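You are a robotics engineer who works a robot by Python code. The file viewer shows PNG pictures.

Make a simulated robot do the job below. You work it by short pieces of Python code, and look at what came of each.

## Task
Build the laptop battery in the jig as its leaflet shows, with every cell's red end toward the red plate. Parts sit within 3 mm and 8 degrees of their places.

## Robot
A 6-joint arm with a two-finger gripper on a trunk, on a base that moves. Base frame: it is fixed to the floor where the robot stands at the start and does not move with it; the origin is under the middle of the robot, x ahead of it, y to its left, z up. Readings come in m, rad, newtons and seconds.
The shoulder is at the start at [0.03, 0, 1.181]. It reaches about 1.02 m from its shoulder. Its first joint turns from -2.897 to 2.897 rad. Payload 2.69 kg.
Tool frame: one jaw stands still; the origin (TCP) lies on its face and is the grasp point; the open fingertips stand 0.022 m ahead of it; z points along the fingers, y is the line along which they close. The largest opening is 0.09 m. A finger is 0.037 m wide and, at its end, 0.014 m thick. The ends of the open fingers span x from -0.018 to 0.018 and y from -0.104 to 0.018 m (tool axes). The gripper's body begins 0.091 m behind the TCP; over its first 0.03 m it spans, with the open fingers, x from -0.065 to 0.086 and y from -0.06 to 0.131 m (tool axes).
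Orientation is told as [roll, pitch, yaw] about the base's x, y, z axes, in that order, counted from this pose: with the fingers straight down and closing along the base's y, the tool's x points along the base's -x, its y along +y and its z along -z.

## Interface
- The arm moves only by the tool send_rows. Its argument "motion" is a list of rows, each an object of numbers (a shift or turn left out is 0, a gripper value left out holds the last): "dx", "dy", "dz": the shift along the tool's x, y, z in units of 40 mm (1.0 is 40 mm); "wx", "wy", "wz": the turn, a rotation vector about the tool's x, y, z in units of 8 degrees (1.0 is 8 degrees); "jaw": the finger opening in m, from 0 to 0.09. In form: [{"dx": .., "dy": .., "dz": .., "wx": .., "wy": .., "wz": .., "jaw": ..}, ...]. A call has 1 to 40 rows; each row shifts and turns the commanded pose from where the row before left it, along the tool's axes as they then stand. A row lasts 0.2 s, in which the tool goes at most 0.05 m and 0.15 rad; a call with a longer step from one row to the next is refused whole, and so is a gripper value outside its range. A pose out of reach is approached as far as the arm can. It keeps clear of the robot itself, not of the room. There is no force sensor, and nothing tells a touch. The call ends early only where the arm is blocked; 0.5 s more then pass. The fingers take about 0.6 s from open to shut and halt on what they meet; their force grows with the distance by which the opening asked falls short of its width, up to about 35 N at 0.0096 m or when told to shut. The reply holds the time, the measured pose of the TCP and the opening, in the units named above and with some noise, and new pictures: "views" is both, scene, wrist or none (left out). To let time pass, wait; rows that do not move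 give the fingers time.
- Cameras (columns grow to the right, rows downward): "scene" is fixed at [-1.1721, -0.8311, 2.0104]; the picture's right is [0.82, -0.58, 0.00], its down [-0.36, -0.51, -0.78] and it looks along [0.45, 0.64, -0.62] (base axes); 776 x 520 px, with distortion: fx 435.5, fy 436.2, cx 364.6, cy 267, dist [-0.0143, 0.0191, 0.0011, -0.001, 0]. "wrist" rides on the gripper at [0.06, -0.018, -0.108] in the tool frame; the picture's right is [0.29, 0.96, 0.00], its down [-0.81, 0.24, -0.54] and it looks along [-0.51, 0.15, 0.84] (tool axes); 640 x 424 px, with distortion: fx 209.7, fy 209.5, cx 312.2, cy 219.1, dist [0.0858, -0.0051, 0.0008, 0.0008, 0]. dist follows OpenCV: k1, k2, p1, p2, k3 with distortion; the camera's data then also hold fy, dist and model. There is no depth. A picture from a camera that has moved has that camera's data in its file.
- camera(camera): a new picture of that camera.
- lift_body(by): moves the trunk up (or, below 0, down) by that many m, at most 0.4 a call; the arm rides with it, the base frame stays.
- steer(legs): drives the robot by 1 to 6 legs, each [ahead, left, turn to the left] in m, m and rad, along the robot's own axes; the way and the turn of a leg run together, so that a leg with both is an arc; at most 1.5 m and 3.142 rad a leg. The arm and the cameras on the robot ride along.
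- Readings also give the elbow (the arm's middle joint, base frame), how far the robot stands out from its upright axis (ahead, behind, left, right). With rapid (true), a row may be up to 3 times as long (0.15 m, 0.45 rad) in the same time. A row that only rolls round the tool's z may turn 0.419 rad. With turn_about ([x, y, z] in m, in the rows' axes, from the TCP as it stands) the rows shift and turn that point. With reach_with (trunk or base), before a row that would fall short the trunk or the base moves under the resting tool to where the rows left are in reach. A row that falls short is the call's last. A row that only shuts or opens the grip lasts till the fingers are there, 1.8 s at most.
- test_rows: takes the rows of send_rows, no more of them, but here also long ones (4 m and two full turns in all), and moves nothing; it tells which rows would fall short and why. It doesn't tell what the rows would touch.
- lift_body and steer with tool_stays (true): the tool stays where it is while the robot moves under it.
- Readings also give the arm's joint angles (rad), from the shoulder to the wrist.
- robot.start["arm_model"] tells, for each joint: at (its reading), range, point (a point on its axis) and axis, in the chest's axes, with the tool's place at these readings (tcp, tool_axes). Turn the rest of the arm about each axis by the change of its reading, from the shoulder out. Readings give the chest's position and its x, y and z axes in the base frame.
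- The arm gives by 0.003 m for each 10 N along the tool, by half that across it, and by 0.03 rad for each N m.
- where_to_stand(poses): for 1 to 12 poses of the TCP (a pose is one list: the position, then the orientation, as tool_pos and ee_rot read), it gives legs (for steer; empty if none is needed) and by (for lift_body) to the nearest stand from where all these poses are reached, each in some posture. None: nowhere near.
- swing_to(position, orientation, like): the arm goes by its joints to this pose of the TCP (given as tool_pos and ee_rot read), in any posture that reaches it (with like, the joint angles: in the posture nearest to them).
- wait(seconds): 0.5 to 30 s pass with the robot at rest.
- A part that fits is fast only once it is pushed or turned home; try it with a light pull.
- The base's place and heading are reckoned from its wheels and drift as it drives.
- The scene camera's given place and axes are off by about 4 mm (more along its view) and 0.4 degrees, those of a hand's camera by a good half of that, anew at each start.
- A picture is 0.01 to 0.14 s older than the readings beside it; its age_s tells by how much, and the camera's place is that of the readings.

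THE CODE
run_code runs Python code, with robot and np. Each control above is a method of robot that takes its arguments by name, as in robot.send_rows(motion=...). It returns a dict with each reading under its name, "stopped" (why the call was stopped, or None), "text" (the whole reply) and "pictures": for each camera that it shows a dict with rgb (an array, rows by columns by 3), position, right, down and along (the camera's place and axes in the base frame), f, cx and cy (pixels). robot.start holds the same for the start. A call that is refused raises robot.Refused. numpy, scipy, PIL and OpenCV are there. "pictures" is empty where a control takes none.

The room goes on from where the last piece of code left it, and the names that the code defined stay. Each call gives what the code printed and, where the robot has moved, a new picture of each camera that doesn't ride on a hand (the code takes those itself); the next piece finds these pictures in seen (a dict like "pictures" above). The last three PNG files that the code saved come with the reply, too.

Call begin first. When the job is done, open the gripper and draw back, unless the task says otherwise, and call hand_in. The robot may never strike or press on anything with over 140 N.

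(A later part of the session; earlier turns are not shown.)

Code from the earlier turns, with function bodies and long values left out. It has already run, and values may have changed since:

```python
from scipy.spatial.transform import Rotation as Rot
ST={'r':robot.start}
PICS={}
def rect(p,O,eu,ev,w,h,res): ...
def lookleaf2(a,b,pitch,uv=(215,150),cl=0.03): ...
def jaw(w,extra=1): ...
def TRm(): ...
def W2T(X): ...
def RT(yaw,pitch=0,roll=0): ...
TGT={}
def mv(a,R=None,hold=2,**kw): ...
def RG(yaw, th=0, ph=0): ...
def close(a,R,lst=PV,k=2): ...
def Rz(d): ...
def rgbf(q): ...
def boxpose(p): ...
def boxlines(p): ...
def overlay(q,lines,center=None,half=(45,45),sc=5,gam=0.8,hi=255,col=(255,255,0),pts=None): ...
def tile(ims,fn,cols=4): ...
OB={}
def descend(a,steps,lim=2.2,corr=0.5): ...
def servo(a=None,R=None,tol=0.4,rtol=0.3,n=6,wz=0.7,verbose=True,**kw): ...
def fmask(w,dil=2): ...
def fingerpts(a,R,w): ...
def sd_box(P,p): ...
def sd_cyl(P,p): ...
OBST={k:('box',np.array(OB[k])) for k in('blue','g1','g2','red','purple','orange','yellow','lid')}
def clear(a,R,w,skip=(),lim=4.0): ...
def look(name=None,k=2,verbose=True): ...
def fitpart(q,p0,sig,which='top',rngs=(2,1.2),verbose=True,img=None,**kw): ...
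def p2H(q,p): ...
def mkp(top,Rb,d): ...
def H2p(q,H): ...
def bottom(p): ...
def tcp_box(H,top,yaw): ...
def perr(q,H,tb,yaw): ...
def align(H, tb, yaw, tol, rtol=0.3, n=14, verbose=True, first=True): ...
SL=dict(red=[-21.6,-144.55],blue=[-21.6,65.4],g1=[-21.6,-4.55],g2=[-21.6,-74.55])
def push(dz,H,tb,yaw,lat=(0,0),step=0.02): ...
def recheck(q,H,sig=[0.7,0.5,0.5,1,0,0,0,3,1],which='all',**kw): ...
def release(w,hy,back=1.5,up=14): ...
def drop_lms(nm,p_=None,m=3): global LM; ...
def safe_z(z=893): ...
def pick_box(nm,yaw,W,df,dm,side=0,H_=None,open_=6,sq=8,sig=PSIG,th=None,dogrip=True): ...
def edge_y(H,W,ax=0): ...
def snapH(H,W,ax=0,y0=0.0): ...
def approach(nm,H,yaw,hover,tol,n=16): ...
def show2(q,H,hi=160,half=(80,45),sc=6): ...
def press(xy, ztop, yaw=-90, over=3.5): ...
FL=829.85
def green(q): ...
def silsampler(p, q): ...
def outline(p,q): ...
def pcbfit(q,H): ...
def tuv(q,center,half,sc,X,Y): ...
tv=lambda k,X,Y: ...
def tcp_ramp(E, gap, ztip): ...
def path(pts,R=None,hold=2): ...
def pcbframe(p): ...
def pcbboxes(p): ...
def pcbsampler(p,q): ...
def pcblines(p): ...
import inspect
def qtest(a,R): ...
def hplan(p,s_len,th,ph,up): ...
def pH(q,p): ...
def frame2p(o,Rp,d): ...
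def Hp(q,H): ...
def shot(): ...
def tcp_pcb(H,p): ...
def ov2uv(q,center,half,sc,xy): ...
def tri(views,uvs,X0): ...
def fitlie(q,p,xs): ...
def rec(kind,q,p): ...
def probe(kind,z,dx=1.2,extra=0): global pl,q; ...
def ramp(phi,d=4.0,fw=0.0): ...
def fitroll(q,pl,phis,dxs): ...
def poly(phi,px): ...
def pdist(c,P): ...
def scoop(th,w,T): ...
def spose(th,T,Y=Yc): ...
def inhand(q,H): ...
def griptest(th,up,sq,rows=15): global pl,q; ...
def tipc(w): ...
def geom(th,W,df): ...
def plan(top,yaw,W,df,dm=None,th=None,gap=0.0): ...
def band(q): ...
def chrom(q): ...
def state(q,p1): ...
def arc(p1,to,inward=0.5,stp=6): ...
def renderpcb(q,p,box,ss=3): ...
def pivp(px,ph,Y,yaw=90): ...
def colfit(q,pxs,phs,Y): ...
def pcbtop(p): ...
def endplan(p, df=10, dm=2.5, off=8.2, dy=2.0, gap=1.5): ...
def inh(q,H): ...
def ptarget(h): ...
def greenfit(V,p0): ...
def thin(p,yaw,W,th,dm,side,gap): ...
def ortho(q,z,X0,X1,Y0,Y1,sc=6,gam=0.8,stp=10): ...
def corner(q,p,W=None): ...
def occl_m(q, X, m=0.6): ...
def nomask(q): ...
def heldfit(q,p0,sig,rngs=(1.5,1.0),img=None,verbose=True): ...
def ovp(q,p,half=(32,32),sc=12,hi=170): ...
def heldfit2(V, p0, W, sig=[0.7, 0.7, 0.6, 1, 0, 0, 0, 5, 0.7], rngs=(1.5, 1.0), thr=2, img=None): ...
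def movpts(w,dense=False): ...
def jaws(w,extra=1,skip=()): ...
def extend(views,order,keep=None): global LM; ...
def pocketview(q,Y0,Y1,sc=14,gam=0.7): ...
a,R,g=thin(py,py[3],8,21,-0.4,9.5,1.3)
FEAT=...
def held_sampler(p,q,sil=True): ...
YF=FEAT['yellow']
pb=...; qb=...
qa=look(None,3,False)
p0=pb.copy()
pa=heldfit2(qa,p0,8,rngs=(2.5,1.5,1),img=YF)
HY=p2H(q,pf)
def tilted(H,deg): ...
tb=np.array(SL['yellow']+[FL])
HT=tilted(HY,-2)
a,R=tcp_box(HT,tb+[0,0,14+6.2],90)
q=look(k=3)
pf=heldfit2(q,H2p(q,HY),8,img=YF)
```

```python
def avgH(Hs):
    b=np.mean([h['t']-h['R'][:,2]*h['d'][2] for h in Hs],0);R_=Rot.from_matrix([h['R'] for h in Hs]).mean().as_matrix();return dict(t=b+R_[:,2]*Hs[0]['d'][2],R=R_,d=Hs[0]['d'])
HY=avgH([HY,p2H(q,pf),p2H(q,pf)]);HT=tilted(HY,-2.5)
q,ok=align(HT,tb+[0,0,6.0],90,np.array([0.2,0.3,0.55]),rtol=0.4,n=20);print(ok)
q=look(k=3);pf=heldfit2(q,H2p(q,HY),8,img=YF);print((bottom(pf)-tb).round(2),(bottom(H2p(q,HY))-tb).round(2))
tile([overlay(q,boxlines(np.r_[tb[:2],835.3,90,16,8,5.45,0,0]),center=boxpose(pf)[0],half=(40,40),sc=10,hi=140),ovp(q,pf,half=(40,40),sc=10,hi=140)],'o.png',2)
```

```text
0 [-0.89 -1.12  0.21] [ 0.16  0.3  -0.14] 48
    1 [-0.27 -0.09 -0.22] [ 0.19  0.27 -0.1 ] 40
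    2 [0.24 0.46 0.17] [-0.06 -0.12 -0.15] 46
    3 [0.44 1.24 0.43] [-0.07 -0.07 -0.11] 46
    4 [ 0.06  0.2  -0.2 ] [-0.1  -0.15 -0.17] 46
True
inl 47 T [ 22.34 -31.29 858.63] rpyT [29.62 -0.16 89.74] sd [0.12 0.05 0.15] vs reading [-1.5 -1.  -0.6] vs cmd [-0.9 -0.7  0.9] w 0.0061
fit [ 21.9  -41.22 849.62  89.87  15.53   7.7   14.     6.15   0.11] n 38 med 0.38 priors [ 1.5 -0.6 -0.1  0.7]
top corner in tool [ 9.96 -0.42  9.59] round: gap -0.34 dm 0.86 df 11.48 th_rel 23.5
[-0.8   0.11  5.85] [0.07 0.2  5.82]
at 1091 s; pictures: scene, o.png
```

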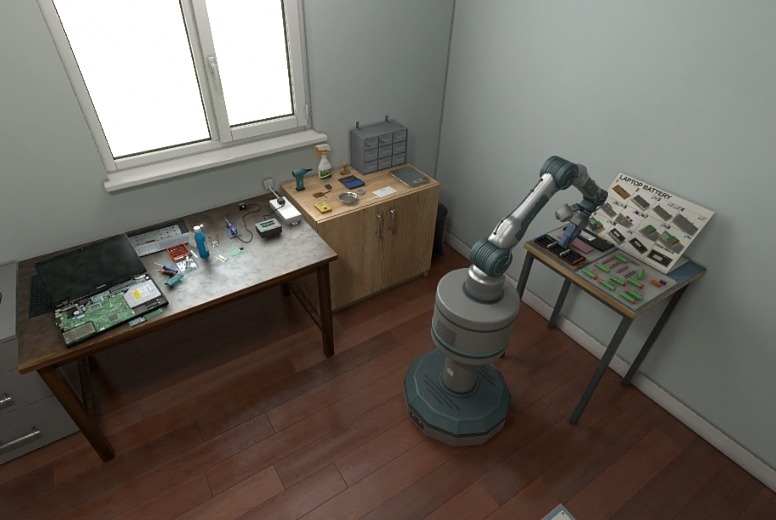

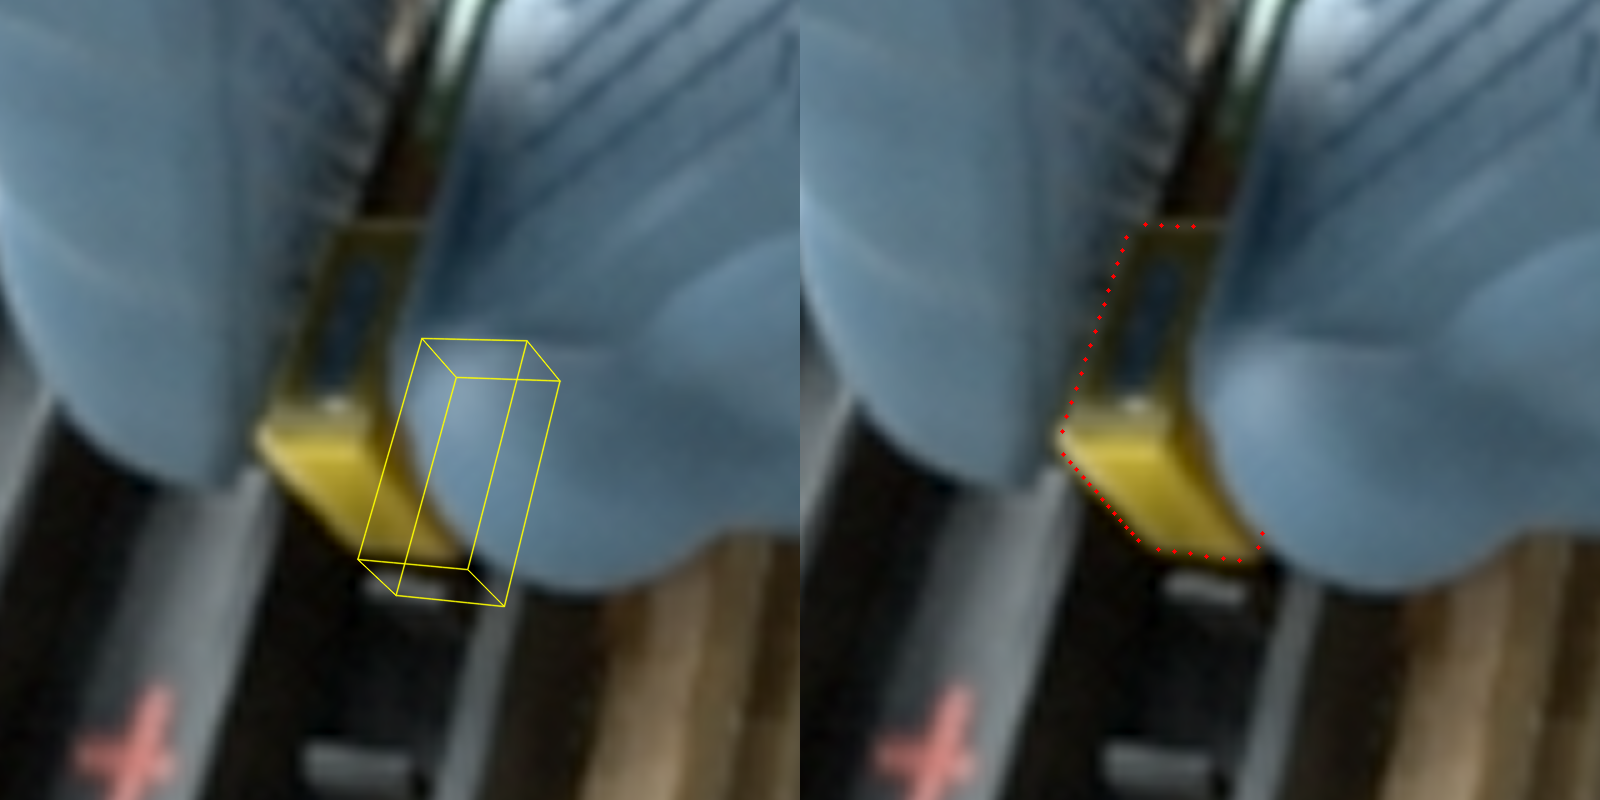

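```python
def lin(q): return 255*(np.clip(rgbf(q),0,255)/255)**2.2
def YL(q):
    a=lin(q);return np.ascontiguousarray((a[...,1]-a[...,2])*8)
qh=q
for v in(qa,qh):
    p_=heldfit2(v,H2p(v,HY),8,img=YL);print((bottom(p_)-bottom(H2p(v,HY))).round(2))
ims=[]
for v in(qa,qh):
    f_=YL(v);w_=dict(v);w_['rgb']=np.repeat(np.clip(f_/f_[150:200,280:330].max()*200+25,0,255)[...,None],3,2);ims.append(ovp(w_,H2p(v,HY),half=(24,24),sc=16,hi=255))
    ims.append(ovp(v,H2p(v,HY),half=(24,24),sc=16,hi=150))
tile(ims,'o.png',2)
```

```text
fit [101.84 -70.56 848.47  90.57  15.53   7.7   14.    -3.92   0.07] n 36 med 0.41 priors [ 1.3 -0.7  0.   0.7]
top corner in tool [ 9.7  -0.46  9.5 ] round: gap -0.36 dm 1.41 df 11.43 th_rel 25.0
[-0.44  0.16  0.11]
fit [ 21.84 -40.93 849.7   89.81  15.53   7.7   14.     3.32  -0.01] n 35 med 0.32 priors [ 1.7 -0.6 -0.1  0.4]
top corner in tool [ 9.67 -0.42  9.74] round: gap -0.34 dm 1.49 df 11.14 th_rel 26.3
[-0.24  0.22  0.06]
at 1091 s; pictures: o.png
```

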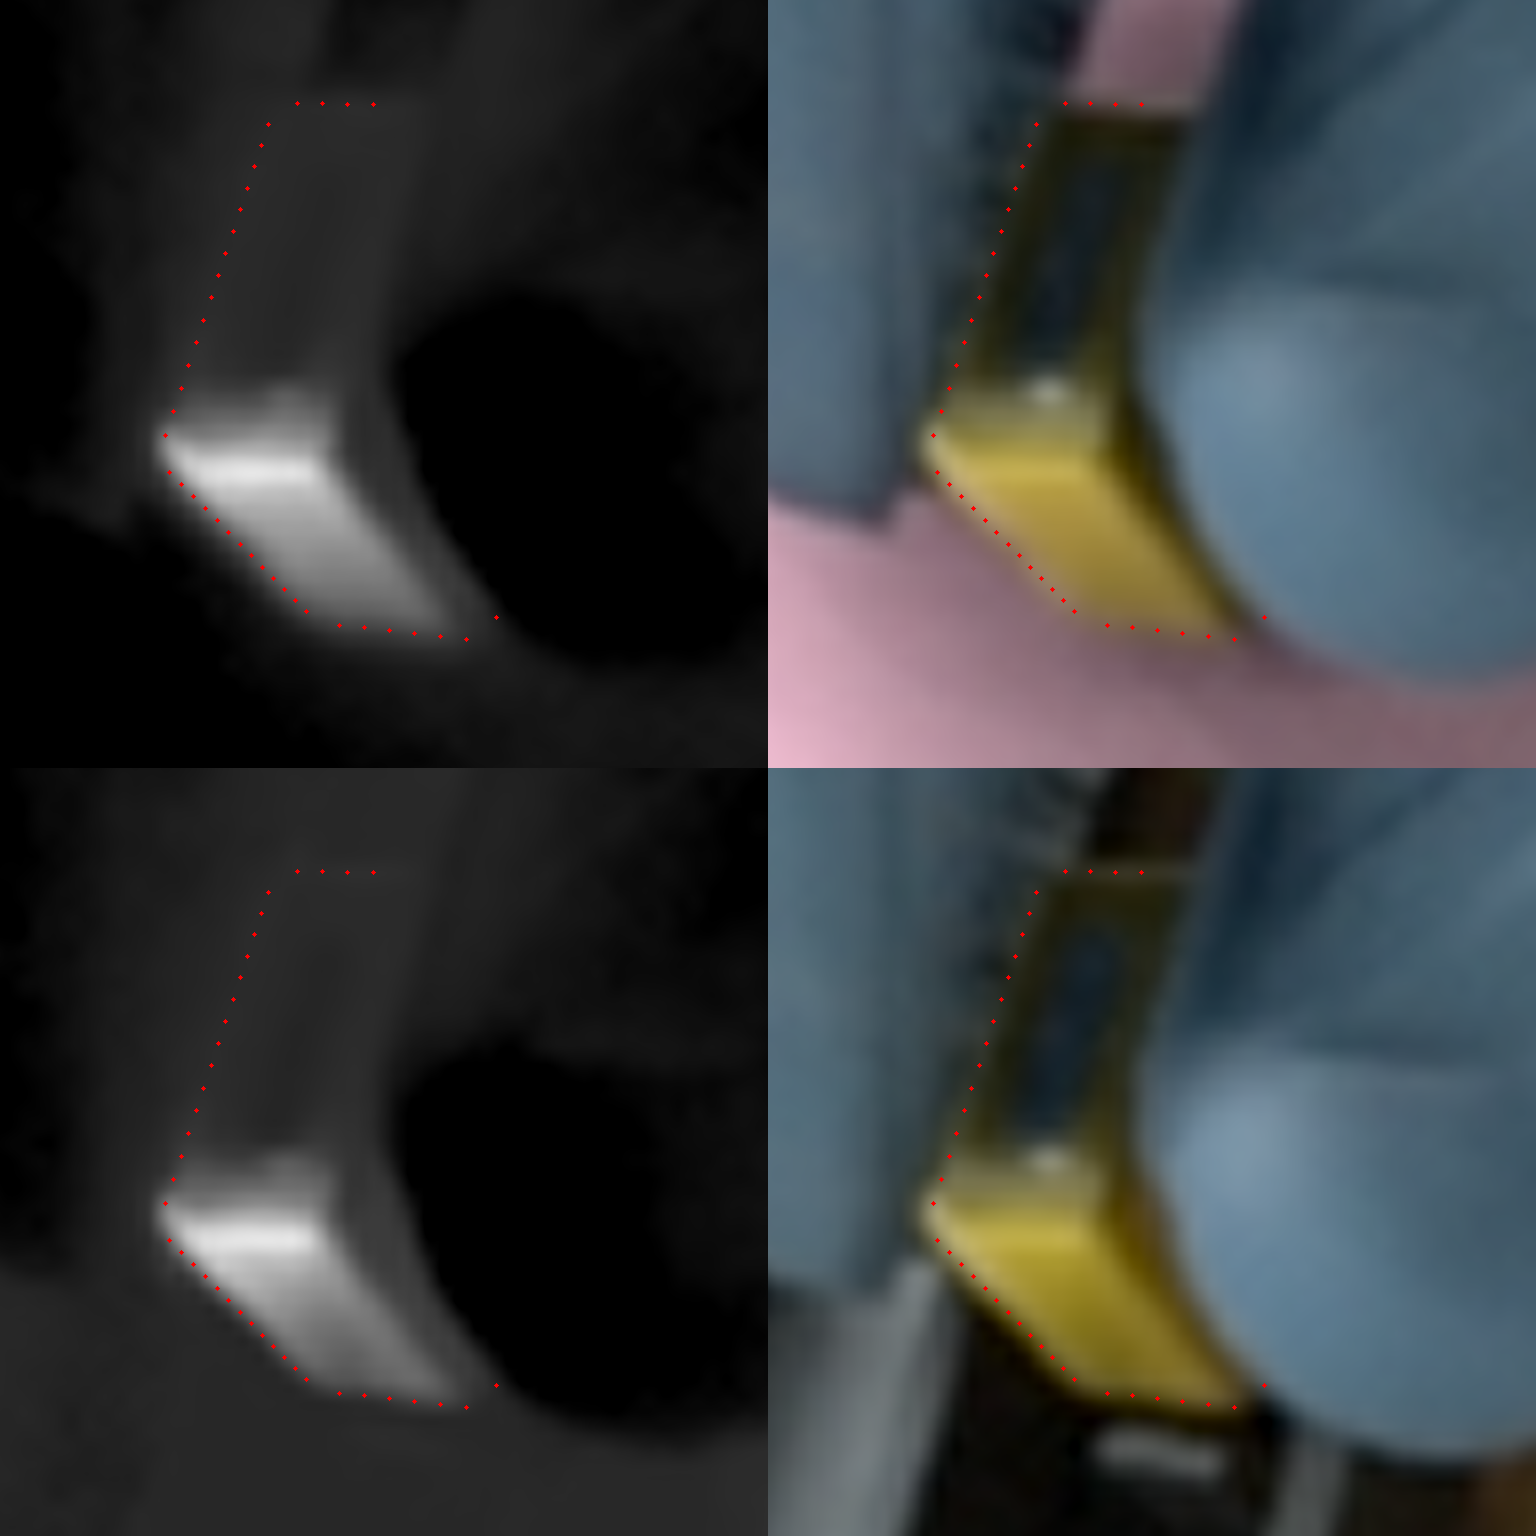

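```python
q,ok=align(HT,tb+[0.45,-0.2,5.8],90,np.array([0.2,0.35,0.5]),rtol=0.4,n=20);print(ok);assert ok
q0=q
print(jaw(0.0080,2));q1=look(None,3,False)
seat=np.r_[tb[:2],FL+14,90,15.7,7.7,14,0,0]
tile([overlay(q1,L,center=seat[:3],half=(40,40),sc=10,hi=140) for L in([],boxlines(seat))],'o.png',2)
```

```text
0 [-0.01 -0.14 -0.06] [-0.05 -0.05 -0.18] 44
True
0.0077
at 1093 s; pictures: scene, o.png
```

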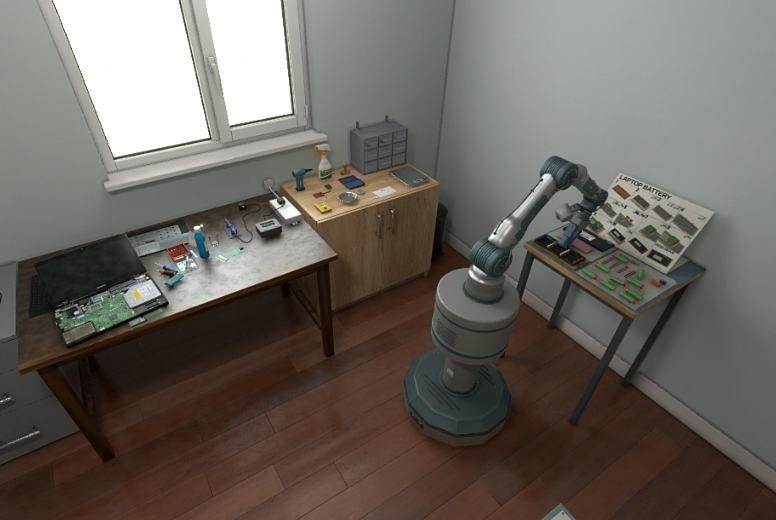

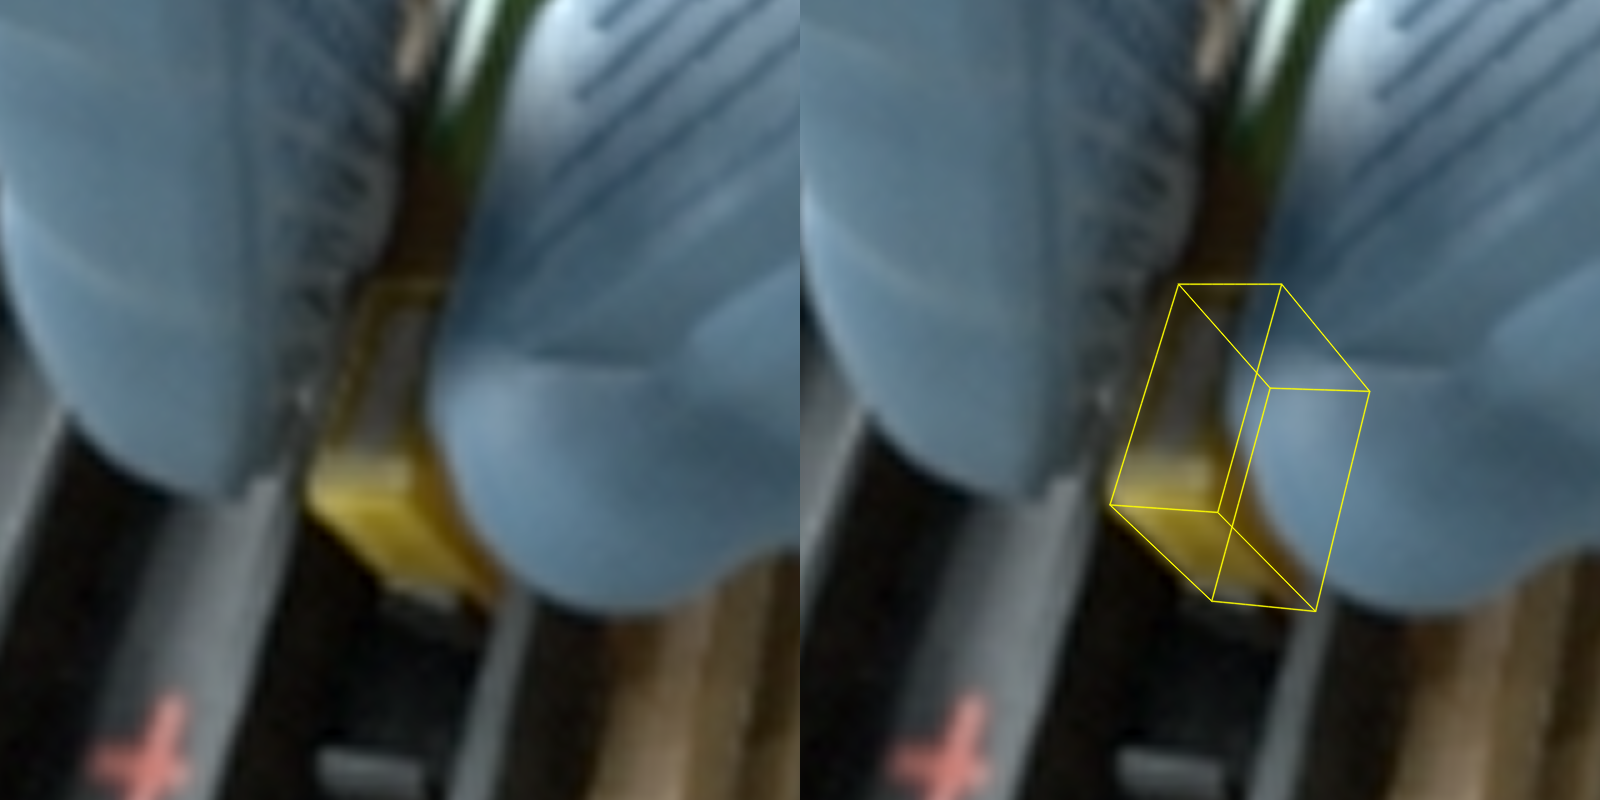

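```python
mv(TGT['a']+[0,0,6],step=0.003,hold=0);mv(TGT['a']+[0,0,28],step=0.012,hold=0)
OBST['yellow']=('box',np.r_[tb[:2],FL+14,90,16,8,14])
mv([15.4,-48,893],RT(0),hold=0);mv([15.4,-48,893],RT(-90),hold=0)
q=press([21.2,-48],843.85,yaw=-90,over=3.0)
safe_z(890);jaw(0.05,1);V=[];close([38,-50,885],RG(-90,0),V);close([25,-15,885],RG(0,0),V)
p_=fitpart(V,seat,[0.7,0.7,1,2,0,0,0,3,3])
tile([overlay(v,L,center=seat[:3],half=(50,40),sc=8,hi=160) for L in([],boxlines(p_)) for v in V],'o.png',2)
```

```text
press 0 tip z 844.93 [ 2.  -1.   1.1] [-0.2  -0.34 -0.29]
  press -1.5 tip z 844.75 [ 1.9 -1.   2.4] [-0.2  -0.5  -0.28]
  press -3.0 tip z 844.66 [ 1.9 -1.1  3.8] [-0.14 -0.59 -0.27]
0 327 [0.04 0.04 0.06] [ 39.7 -50.8 886. ] [ 1.7 -0.8  1. ]
1 386 [0.02 0.03 0.05] [ 25.2 -15.3 885.2] [ 0.2 -0.3  0.2]
fit [ 21.14 -41.35 844.29  89.99  15.7    7.7   14.    -2.39   1.76] sd [0.07 0.09 0.21 0.61 0.   0.   0.   1.99 1.49] n 58 med 0.49
at 1114 s; pictures: scene, o.png
```

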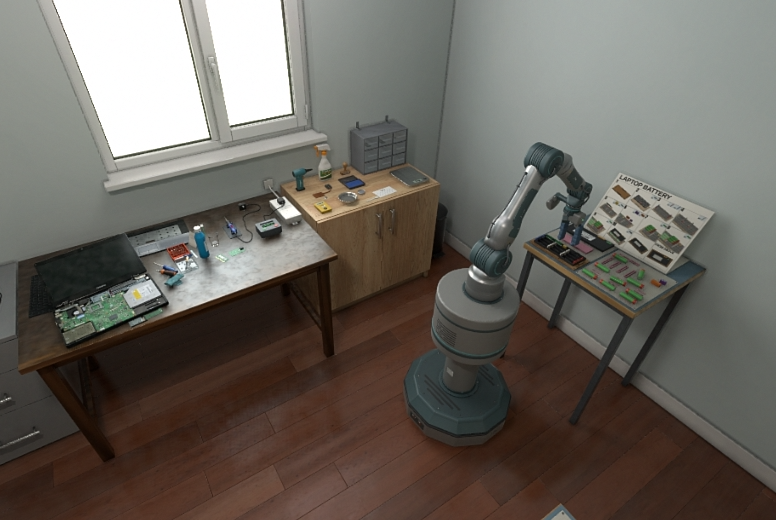

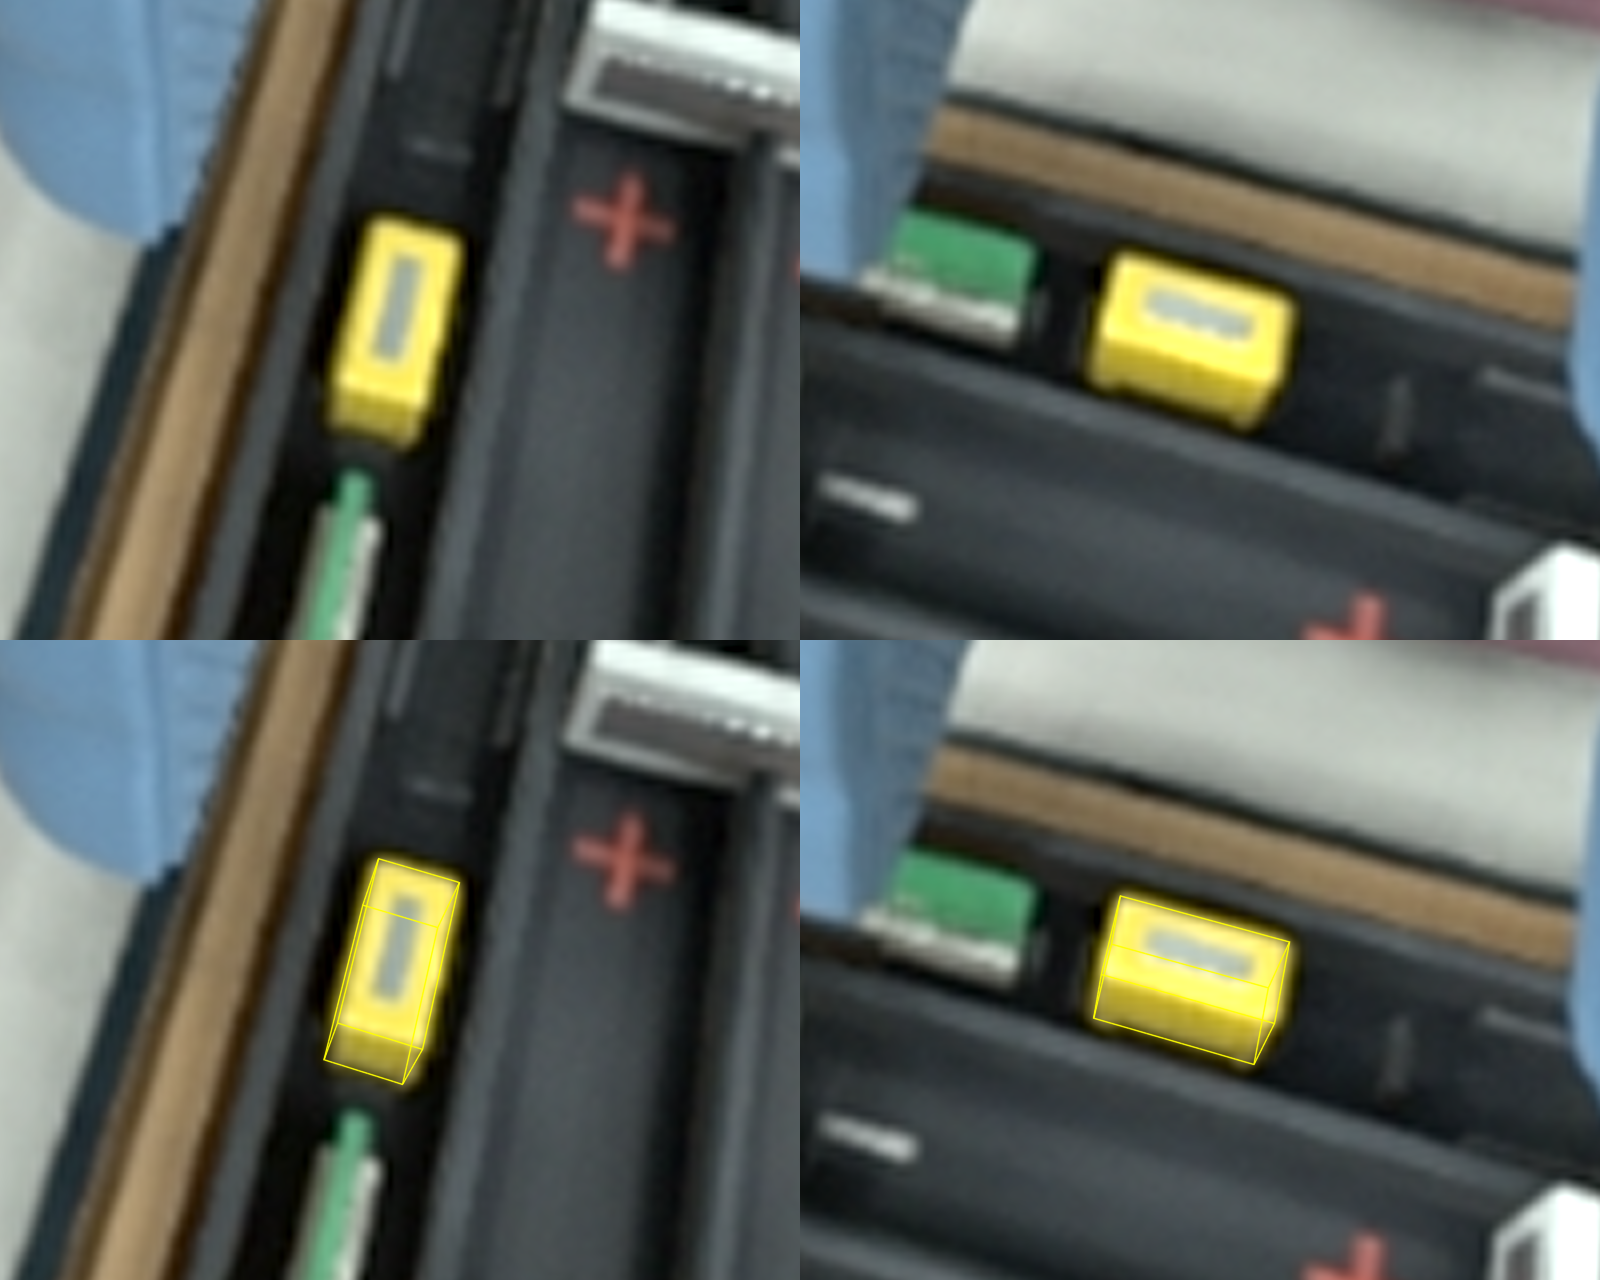

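```python
print(list(PICS.keys()));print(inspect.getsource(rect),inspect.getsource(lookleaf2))
pp=np.r_[OB['purple'][:4],24,10,16,0,0];po=np.r_[OB['orange'][:4],36,10,16,0,0]
safe_z(900);VP=[]
close([160,-385,885],RG(0,0),VP);close([195,-412,885],RG(-90,10),VP);close([140,-405,885],RG(90,10),VP)
pp=fitpart(VP,pp,[1,1,0.5,2,0.5,0.5,0.3,0,0],which='all');po=fitpart(VP,po,[1,1,0.5,2,0.5,0.5,0.3,0,0],which='all')
tile([overlay(v,L,center=[160,-412,833],half=(60,50),sc=5,hi=230) for L in([],boxlines(pp)+boxlines(po)) for v in VP],'o.png',3)
```

```text
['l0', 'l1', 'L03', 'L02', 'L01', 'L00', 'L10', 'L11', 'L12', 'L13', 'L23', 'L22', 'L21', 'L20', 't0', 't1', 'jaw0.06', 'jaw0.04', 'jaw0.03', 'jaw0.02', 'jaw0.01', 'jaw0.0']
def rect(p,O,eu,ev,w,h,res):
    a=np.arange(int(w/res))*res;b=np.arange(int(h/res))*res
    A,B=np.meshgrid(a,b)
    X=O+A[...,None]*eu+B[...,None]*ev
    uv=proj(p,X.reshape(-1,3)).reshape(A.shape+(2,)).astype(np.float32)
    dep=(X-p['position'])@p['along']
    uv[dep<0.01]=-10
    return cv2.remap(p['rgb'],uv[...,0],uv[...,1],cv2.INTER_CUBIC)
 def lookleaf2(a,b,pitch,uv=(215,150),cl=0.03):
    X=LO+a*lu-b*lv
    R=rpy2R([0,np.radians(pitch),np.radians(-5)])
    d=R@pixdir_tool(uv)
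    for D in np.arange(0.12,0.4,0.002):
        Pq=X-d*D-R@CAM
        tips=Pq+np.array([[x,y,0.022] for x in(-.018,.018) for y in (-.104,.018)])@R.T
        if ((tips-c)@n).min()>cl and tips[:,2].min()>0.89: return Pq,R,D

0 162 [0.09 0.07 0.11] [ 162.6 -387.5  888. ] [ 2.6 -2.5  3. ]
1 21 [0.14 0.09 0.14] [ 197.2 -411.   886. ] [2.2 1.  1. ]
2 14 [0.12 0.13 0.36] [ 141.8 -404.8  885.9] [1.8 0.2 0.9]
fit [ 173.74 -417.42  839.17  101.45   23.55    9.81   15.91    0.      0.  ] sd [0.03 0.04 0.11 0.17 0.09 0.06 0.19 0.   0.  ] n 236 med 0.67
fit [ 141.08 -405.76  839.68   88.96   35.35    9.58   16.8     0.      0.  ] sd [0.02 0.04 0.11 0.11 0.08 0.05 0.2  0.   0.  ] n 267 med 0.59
at 1126 s; pictures: scene, o.png
```

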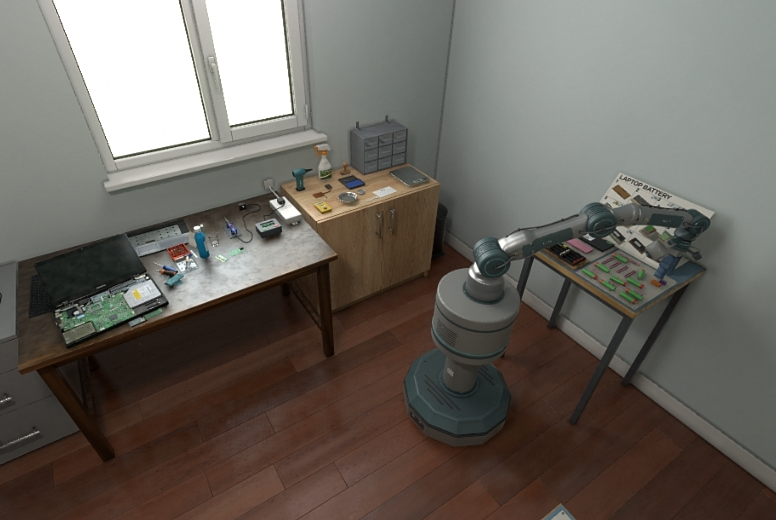

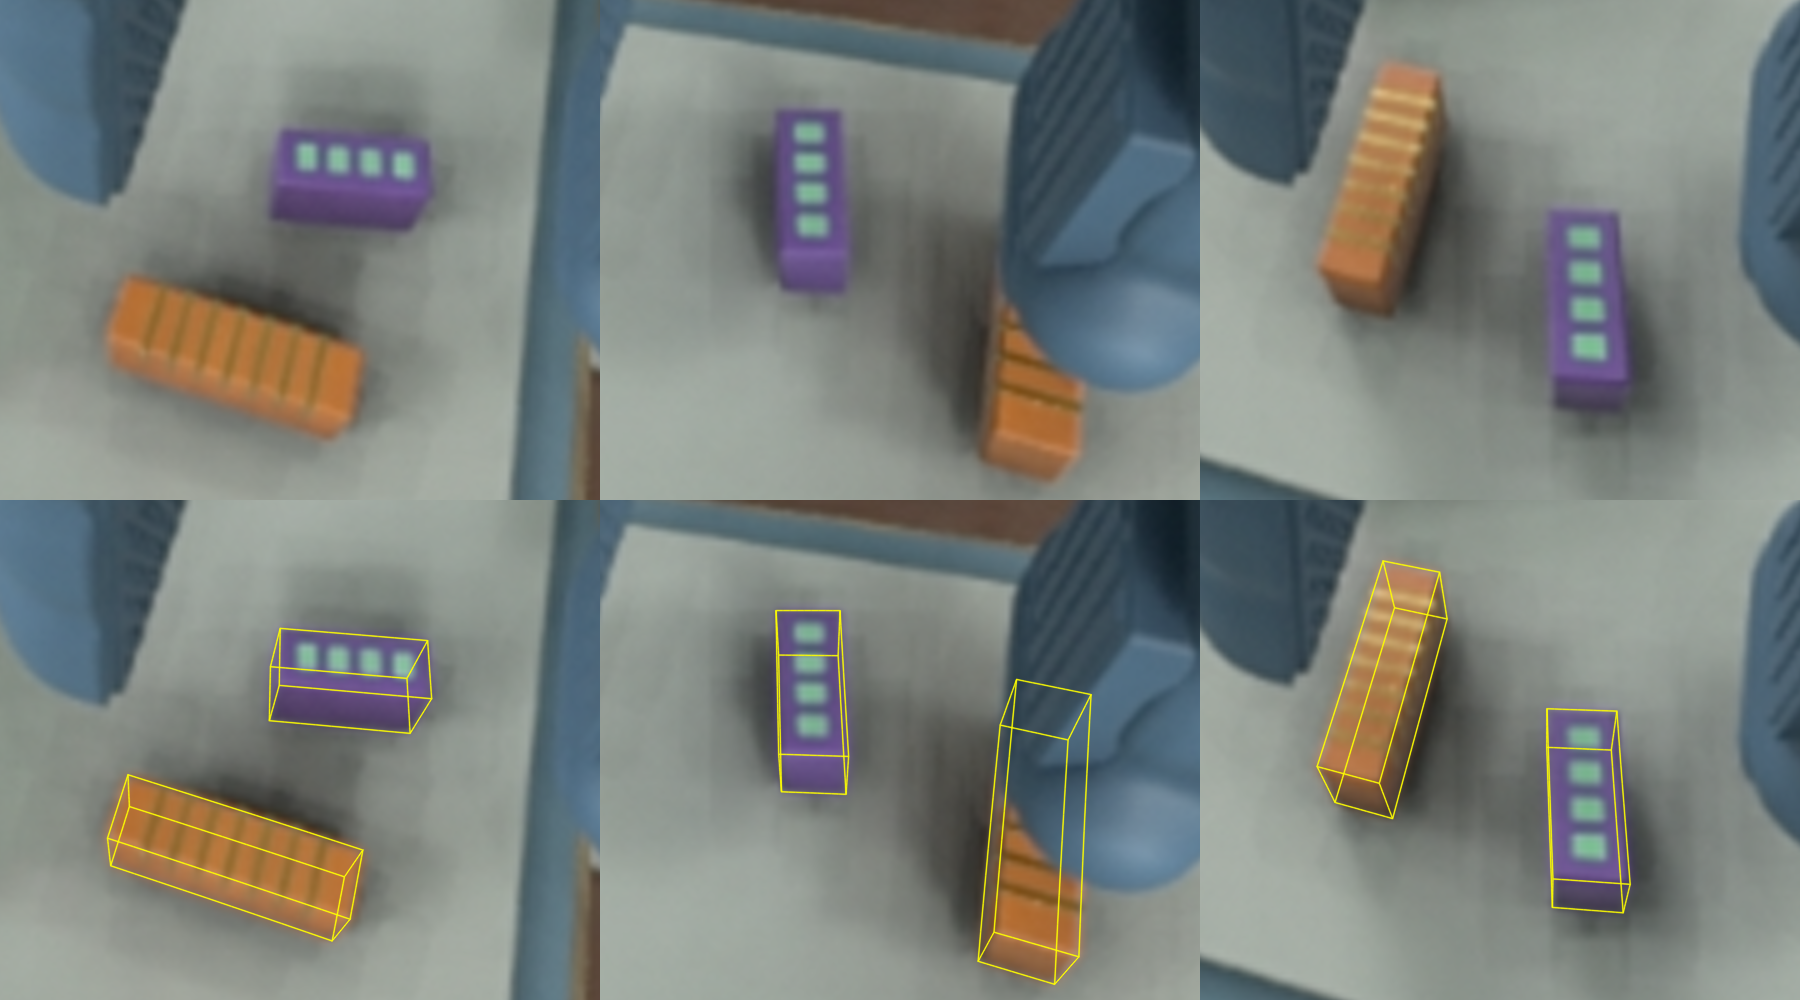

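```python
OBST['yellow']=('box',np.r_[21.15,-41.35,844.5,90,16,8,14.6])
def lplan(p,L_,df,dm,side,gap):
    yaw=(p[3]-90+90)%180-90
    return plan(p[:3]+Rz(yaw)@[side,0,0],yaw,L_,df,dm,gap=gap)
for nm,L_,df,dm,side,h in(('orange',36,6.5,2.3,-11.3,3.7),('purple',24,7,2.3,8.2,4.3)):
    a,R,g=lplan(np.r_[SL[nm],FL+16+h,90],L_,df,dm,side,0);print(nm,g,clear(a,R,g['w'],lim=3),clear(a,R,g['w']+2,lim=1.5))
    if nm=='orange': OBST['orange_in']=('box',np.r_[SL[nm],FL+16,90,36,10,16])
OBST.pop('orange_in')
po=np.r_[141.12,-405.85,839.1,89.0,35.6,9.7,16,0,0];OBST['orange']=('box',po)
a,R,g=lplan(po,36,6.5,2.3,-11.3,1.6);print(a,clear(a,R,g['w']+4,skip=('orange',),lim=6));drop_lms('orange')
mv([140,-405,895],hold=0);mv([a[0],a[1],895],R,hold=0);jaw((g['w']+4.2)*1e-3,1)
q=servo(a+[0,0,12],tol=0.6,n=5);q,ok=descend(a,[5,0]);assert ok
q=servo(a-g['hy']*1.3,tol=0.45,n=5)
qb=look(k=3);pb=fitpart(qb,po,[0.7,0.7,0.15,1.5,0,0,0,0,0],which='all')
tile([overlay(qb,L,center=boxpose(pb)[0],half=(55,35),sc=8,hi=220) for L in([],boxlines(pb))],'o.png',2)
```

```text
orange {'w': 35.5, 'th': 9.1, 'dm': np.float64(2.3), 'hy': array([0., 1., 0.])} [('fixed', 'yellow', 0.9), ('moving', 'back', 0.9), ('moving', 'part', 0.6), ('moving', 'rib2', 2.2), ('moving', 'lip4', -0.9)] [('fixed', 'yellow', 0.9), ('moving', 'back', 0.7), ('moving', 'part', 0.3), ('moving', 'lip4', -0.9)]
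purple {'w': 23.3, 'th': 14.0, 'dm': np.float64(2.3), 'hy': array([0., 1., 0.])} [('fixed', 'lip4', 0.8), ('fixed', 'orange_in', 0.4), ('moving', 'red', 1.3), ('moving', 'back', 1.2), ('moving', 'right', 1.6), ('moving', 'part', 1.2)] [('fixed', 'lip4', 0.8), ('fixed', 'orange_in', 0.4), ('moving', 'red', 1.3), ('moving', 'back', 0.4), ('moving', 'right', 0.4), ('moving', 'part', 0.4)]
[ 130.1352 -387.6963  854.451 ] [('moving', 'mat', 5.9)]
servo 1 at [ 130.45 -387.79  866.96] err [ 0.32 -0.09  0.51] [-0.11 -0.13 -0.28] inl 152 sd [0.15 0.09 0.14] w 0.0396
  dz 5 err [-0.84 -1.23 -0.48] [-0.14 -0.09 -0.3 ] w 0.0396 inl 143
  dz 0 err [-0.54 -0.78 -0.22] [-0.14 -0.09 -0.31] w 0.0396 inl 135
servo 3 at [ 130.21 -389.36  854.03] err [ 0.09 -0.36 -0.42] [-0.06 -0.03  0.2 ] inl 131 sd [0.16 0.09 0.17] w 0.0396
inl 130 T [ 130.22 -389.34  854.01] rpyT [ 9.01 -0.03 -0.8 ] sd [0.17 0.09 0.17] vs reading [ 0.2 -0.2  0. ] vs cmd [1.6 1.  1.5] w 0.0396
fit [ 141.32 -406.33  839.19   89.08   35.6     9.7    16.      0.      0.  ] sd [0.09 0.06 0.14 0.25 0.   0.   0.   0.   0.  ] n 87 med 0.74
at 1137 s; pictures: scene, o.png
```

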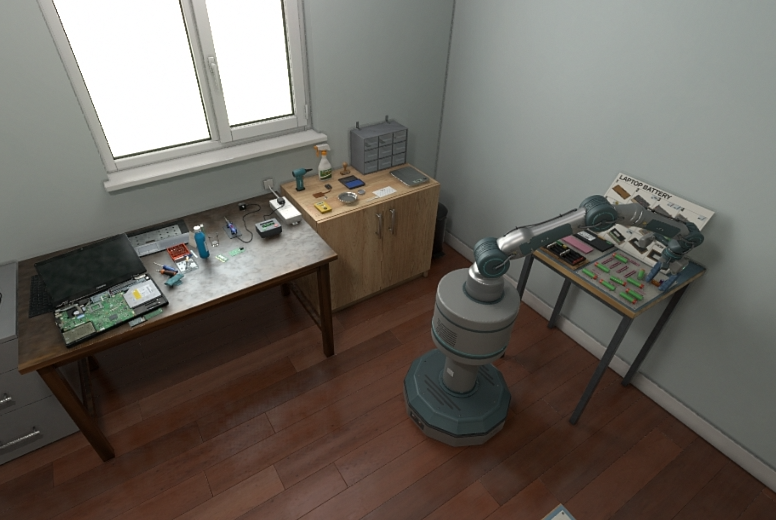

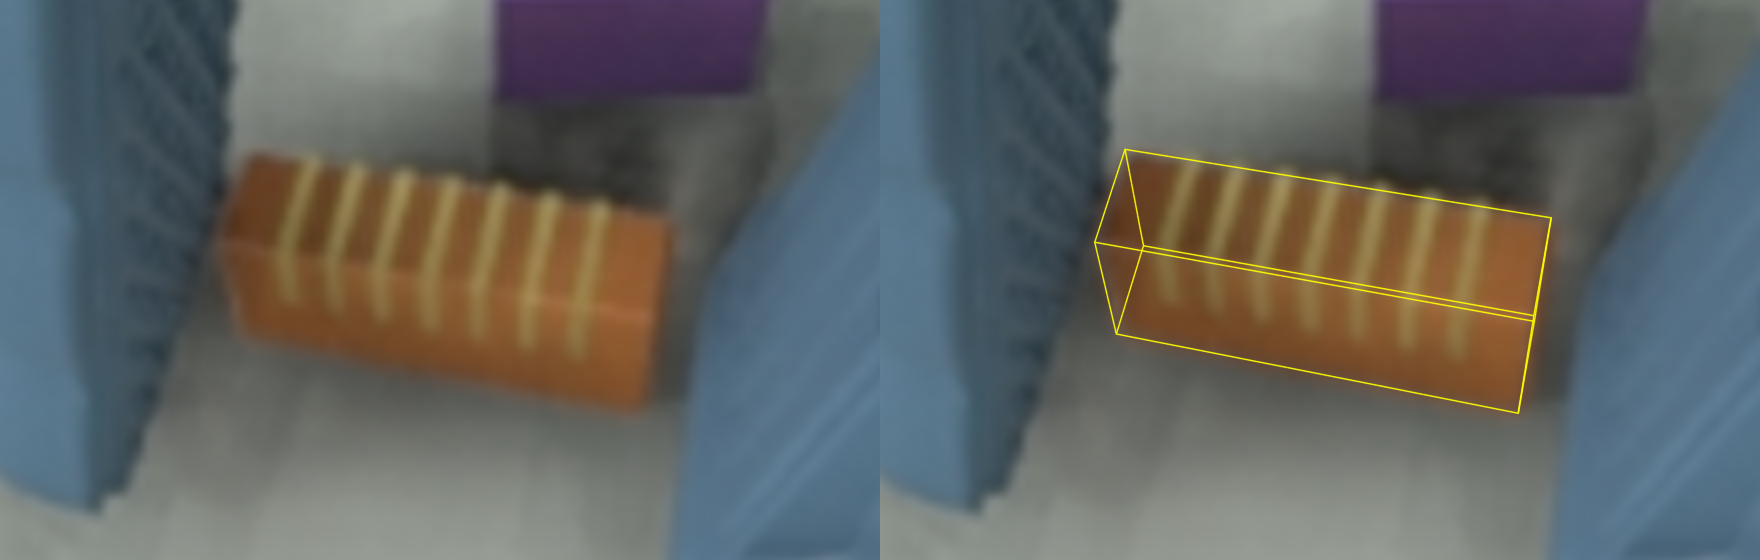

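```python
LS=[0.6,0.5,0.15,1,0,0,0,3,1]
def grabtest(pb,w,wig):
    print('grip',jaw((w-4)*1e-3,2));qa=look(None,3,False);p0=pb.copy();p0[2]+=0.1
    pa=fitpart(qa,p0,LS,which='all');H=p2H(qa,pa);Hs=[H];Q=[qa]
    a1=TGT['a']+[0,0,4];mv(a1,step=0.003);mv(a1+wig,step=0.02,hold=0);mv(a1,step=0.02)
    q=look(None,3,False);pe=H2p(q,H);pf=fitpart(q,pe,LS,which='all',verbose=False);print('w',q['jaw'],'bottom change',(bottom(pf)-bottom(pe)).round(2),(pf-pe)[[3,7,8]].round(1))
    tile([overlay(v,boxlines(H2p(v,H)),center=boxpose(H2p(v,H))[0],half=(55,35),sc=8,hi=220) for v in(qa,q)],'o.png',2)
    return avgH([H,p2H(q,pf)])
HO=grabtest(pb,g['w'],[-25,0,1])
def lcorner(H,L_):
    sg=np.sign(H['R'][1,0]);X=H['t']+H['R'][:,0]*sg*L_/2;print('top end in tool',X.round(2))
lcorner(HO,36)
```

```text
grip 0.0345
fit [ 142.   -405.83  839.37   89.11   35.6     9.7    16.      0.22    0.06] sd [0.12 0.22 0.15 0.49 0.   0.   0.   0.43 0.78] n 71 med 0.78
w 0.0345 bottom change [-0.12  0.14  0.01] [0.2 2.  0.3]
top end in tool [-12.06  -1.02  15.1 ]
at 1141 s; pictures: scene, o.png
```

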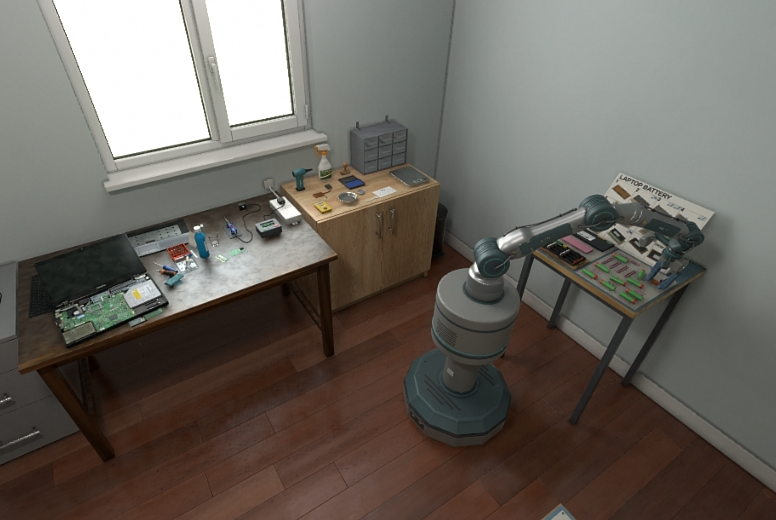

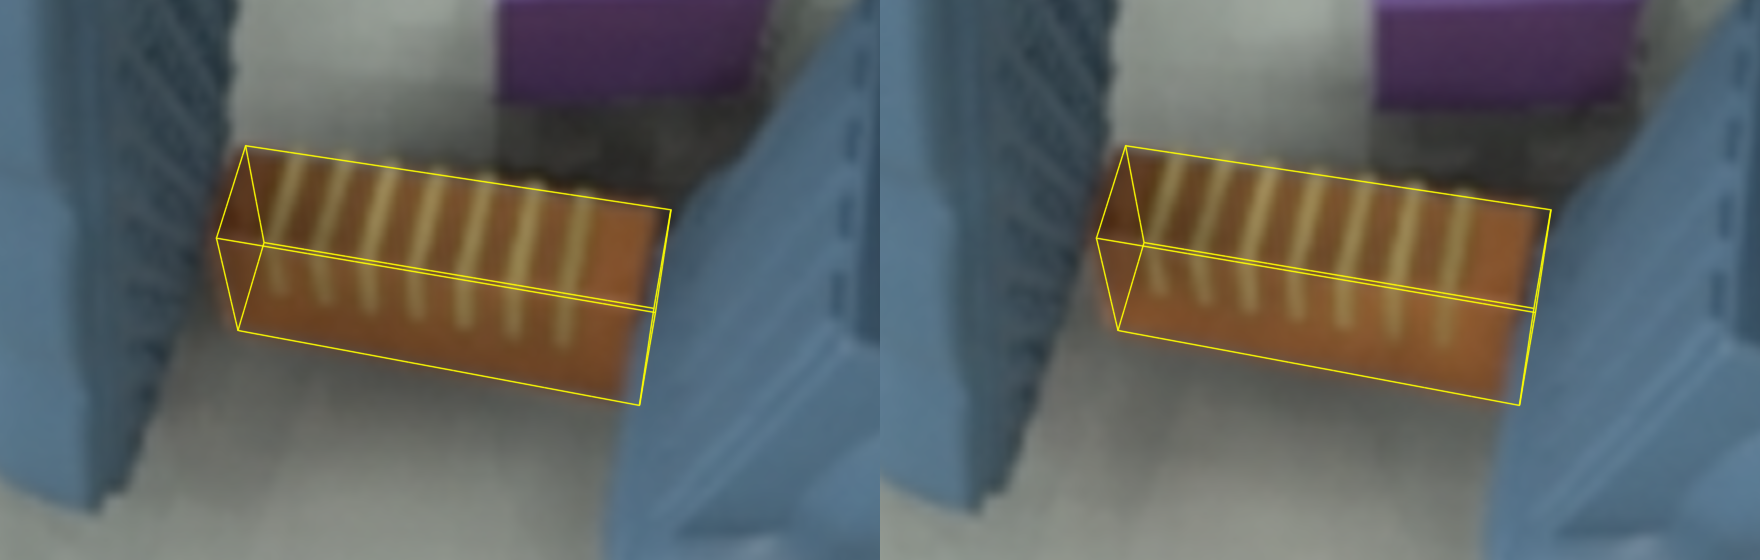

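```python
OF=FEAT['orange'];q=look(None,3,False)
pb2=heldfit(qb,pb,[0.7,0.7,0.15,1.5,0.3,0.3,0,0,0],img=OF);lcorner(p2H(qb,pb2),36)
p0=H2p(q,HO);p0[1]+=1.1;p0[4:7]=pb2[4:7]
pf=heldfit(q,p0,[0.6,0.7,0.2,1,0,0,0,3,1.5],rngs=(2,1.5,1),img=OF);HO=p2H(q,pf);lcorner(HO,36)
tile([ovp(qb,pb2,half=(50,30),sc=9),ovp(q,pf,half=(50,30),sc=9)],'o.png',2)
```

```text
fit [ 141.26 -406.61  839.2    88.99   35.59    9.81   16.      0.      0.  ] sd [0.09 0.04 0.15 0.23 0.09 0.08 0.   0.   0.  ] n 100 med 0.25
top end in tool [-11.34  -1.44  14.77]
fit [ 140.32 -405.43  843.13   88.76   35.59    9.81   16.      0.33    1.17] sd [0.15 0.13 0.19 0.43 0.   0.   0.   0.49 0.67] n 75 med 0.29
top end in tool [-12.03  -0.29  15.55]
at 1141 s; pictures: o.png
```

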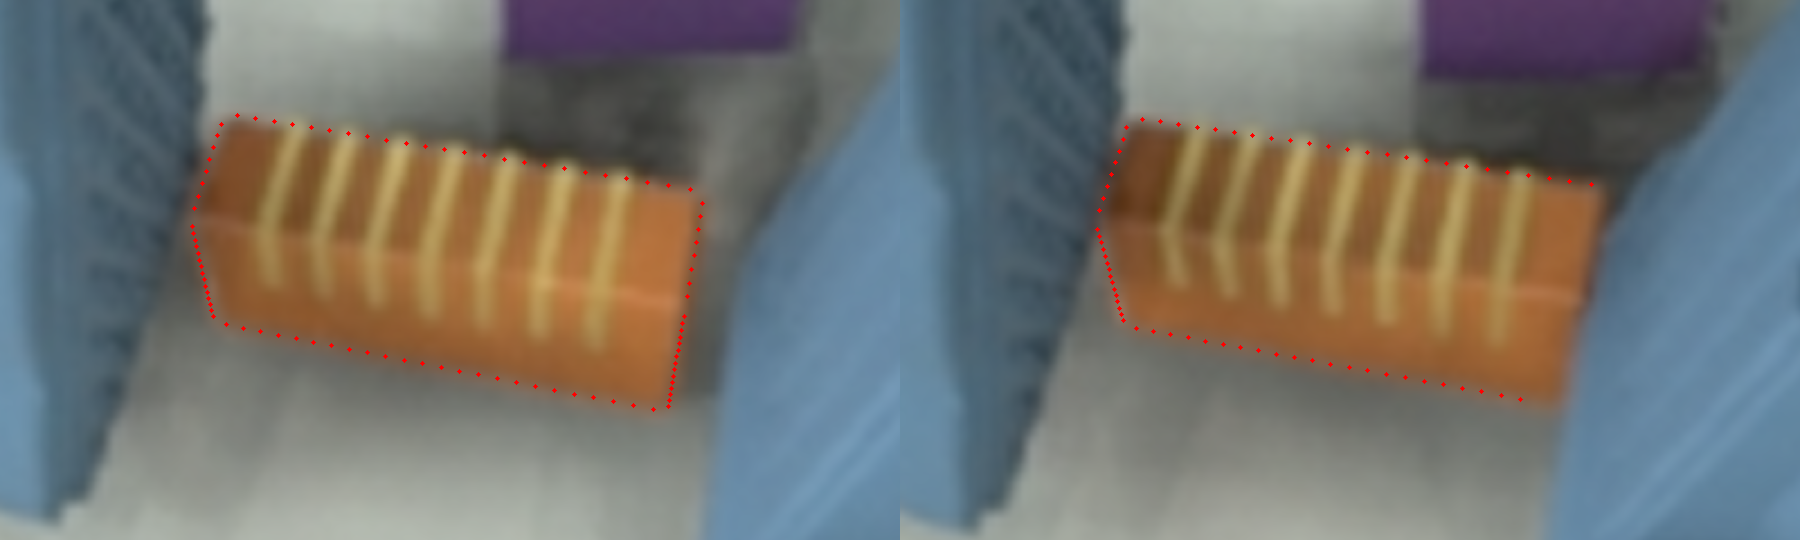

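```python
OBST.pop('orange');tb=np.array(SL['orange']+[FL])
a,R=tcp_box(HO,tb+[0,0,16+3.8],90);print(a,clear(a,R,34.5,lim=3))
mv([TGT['a'][0],TGT['a'][1],890],step=0.012,hold=0);mv([a[0],a[1],890],R,step=0.02);print(ST['r']['width'])
q=servo(a+[0,0,19],tol=0.7,n=3,step=0.01);q=look(None,3,False)
pf=heldfit(q,H2p(q,HO),[0.6,0.7,0.2,1,0,0,0,3,1.5],img=OF);print((bottom(pf)-bottom(H2p(q,HO))).round(2));q1=q
q,ok=align(HO,tb+[0,0,7.3],90,np.array([0.22,0.35,0.6]),rtol=0.3,n=16);print(ok)
tile([ovp(q1,pf,half=(50,35),sc=9),overlay(q,boxlines(np.r_[tb[:2],835.3,90,36,10,5.45,0,0]),center=tb+[0,0,14],half=(50,35),sc=9,hi=140)],'o.png',2)
```

```text
[  9.1242 -65.8645 864.944 ] [('fixed', 'yellow', 1.5), ('moving', 'back', 1.4), ('moving', 'part', 0.0), ('moving', 'rib2', 1.3), ('moving', 'lip4', -0.4)]
0.0345
servo 1 at [  8.89 -65.96 883.66] err [-0.24 -0.1  -0.28] [0.18 0.02 0.13] inl 289 sd [0.02 0.05 0.07] w 0.0345
fit [ 20.83 -81.4  868.28  90.41  35.59   9.81  16.     0.45  -1.01] sd [0.16 0.13 0.19 0.42 0.   0.   0.   0.49 0.65] n 76 med 0.18
[-0.31  0.24 -0.02]
    0 [-0.24 -0.59 -1.55] [ 0.18 -0.01  0.15] 274
    1 [-0.45 -0.57 -0.24] [0.17 0.02 0.16] 277
    2 [-0.29 -0.25 -0.3 ] [0.17 0.   0.16] 275
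    3 [-0.07  0.13  0.03] [0.18 0.   0.16] 279
True
at 1152 s; pictures: scene, o.png
```

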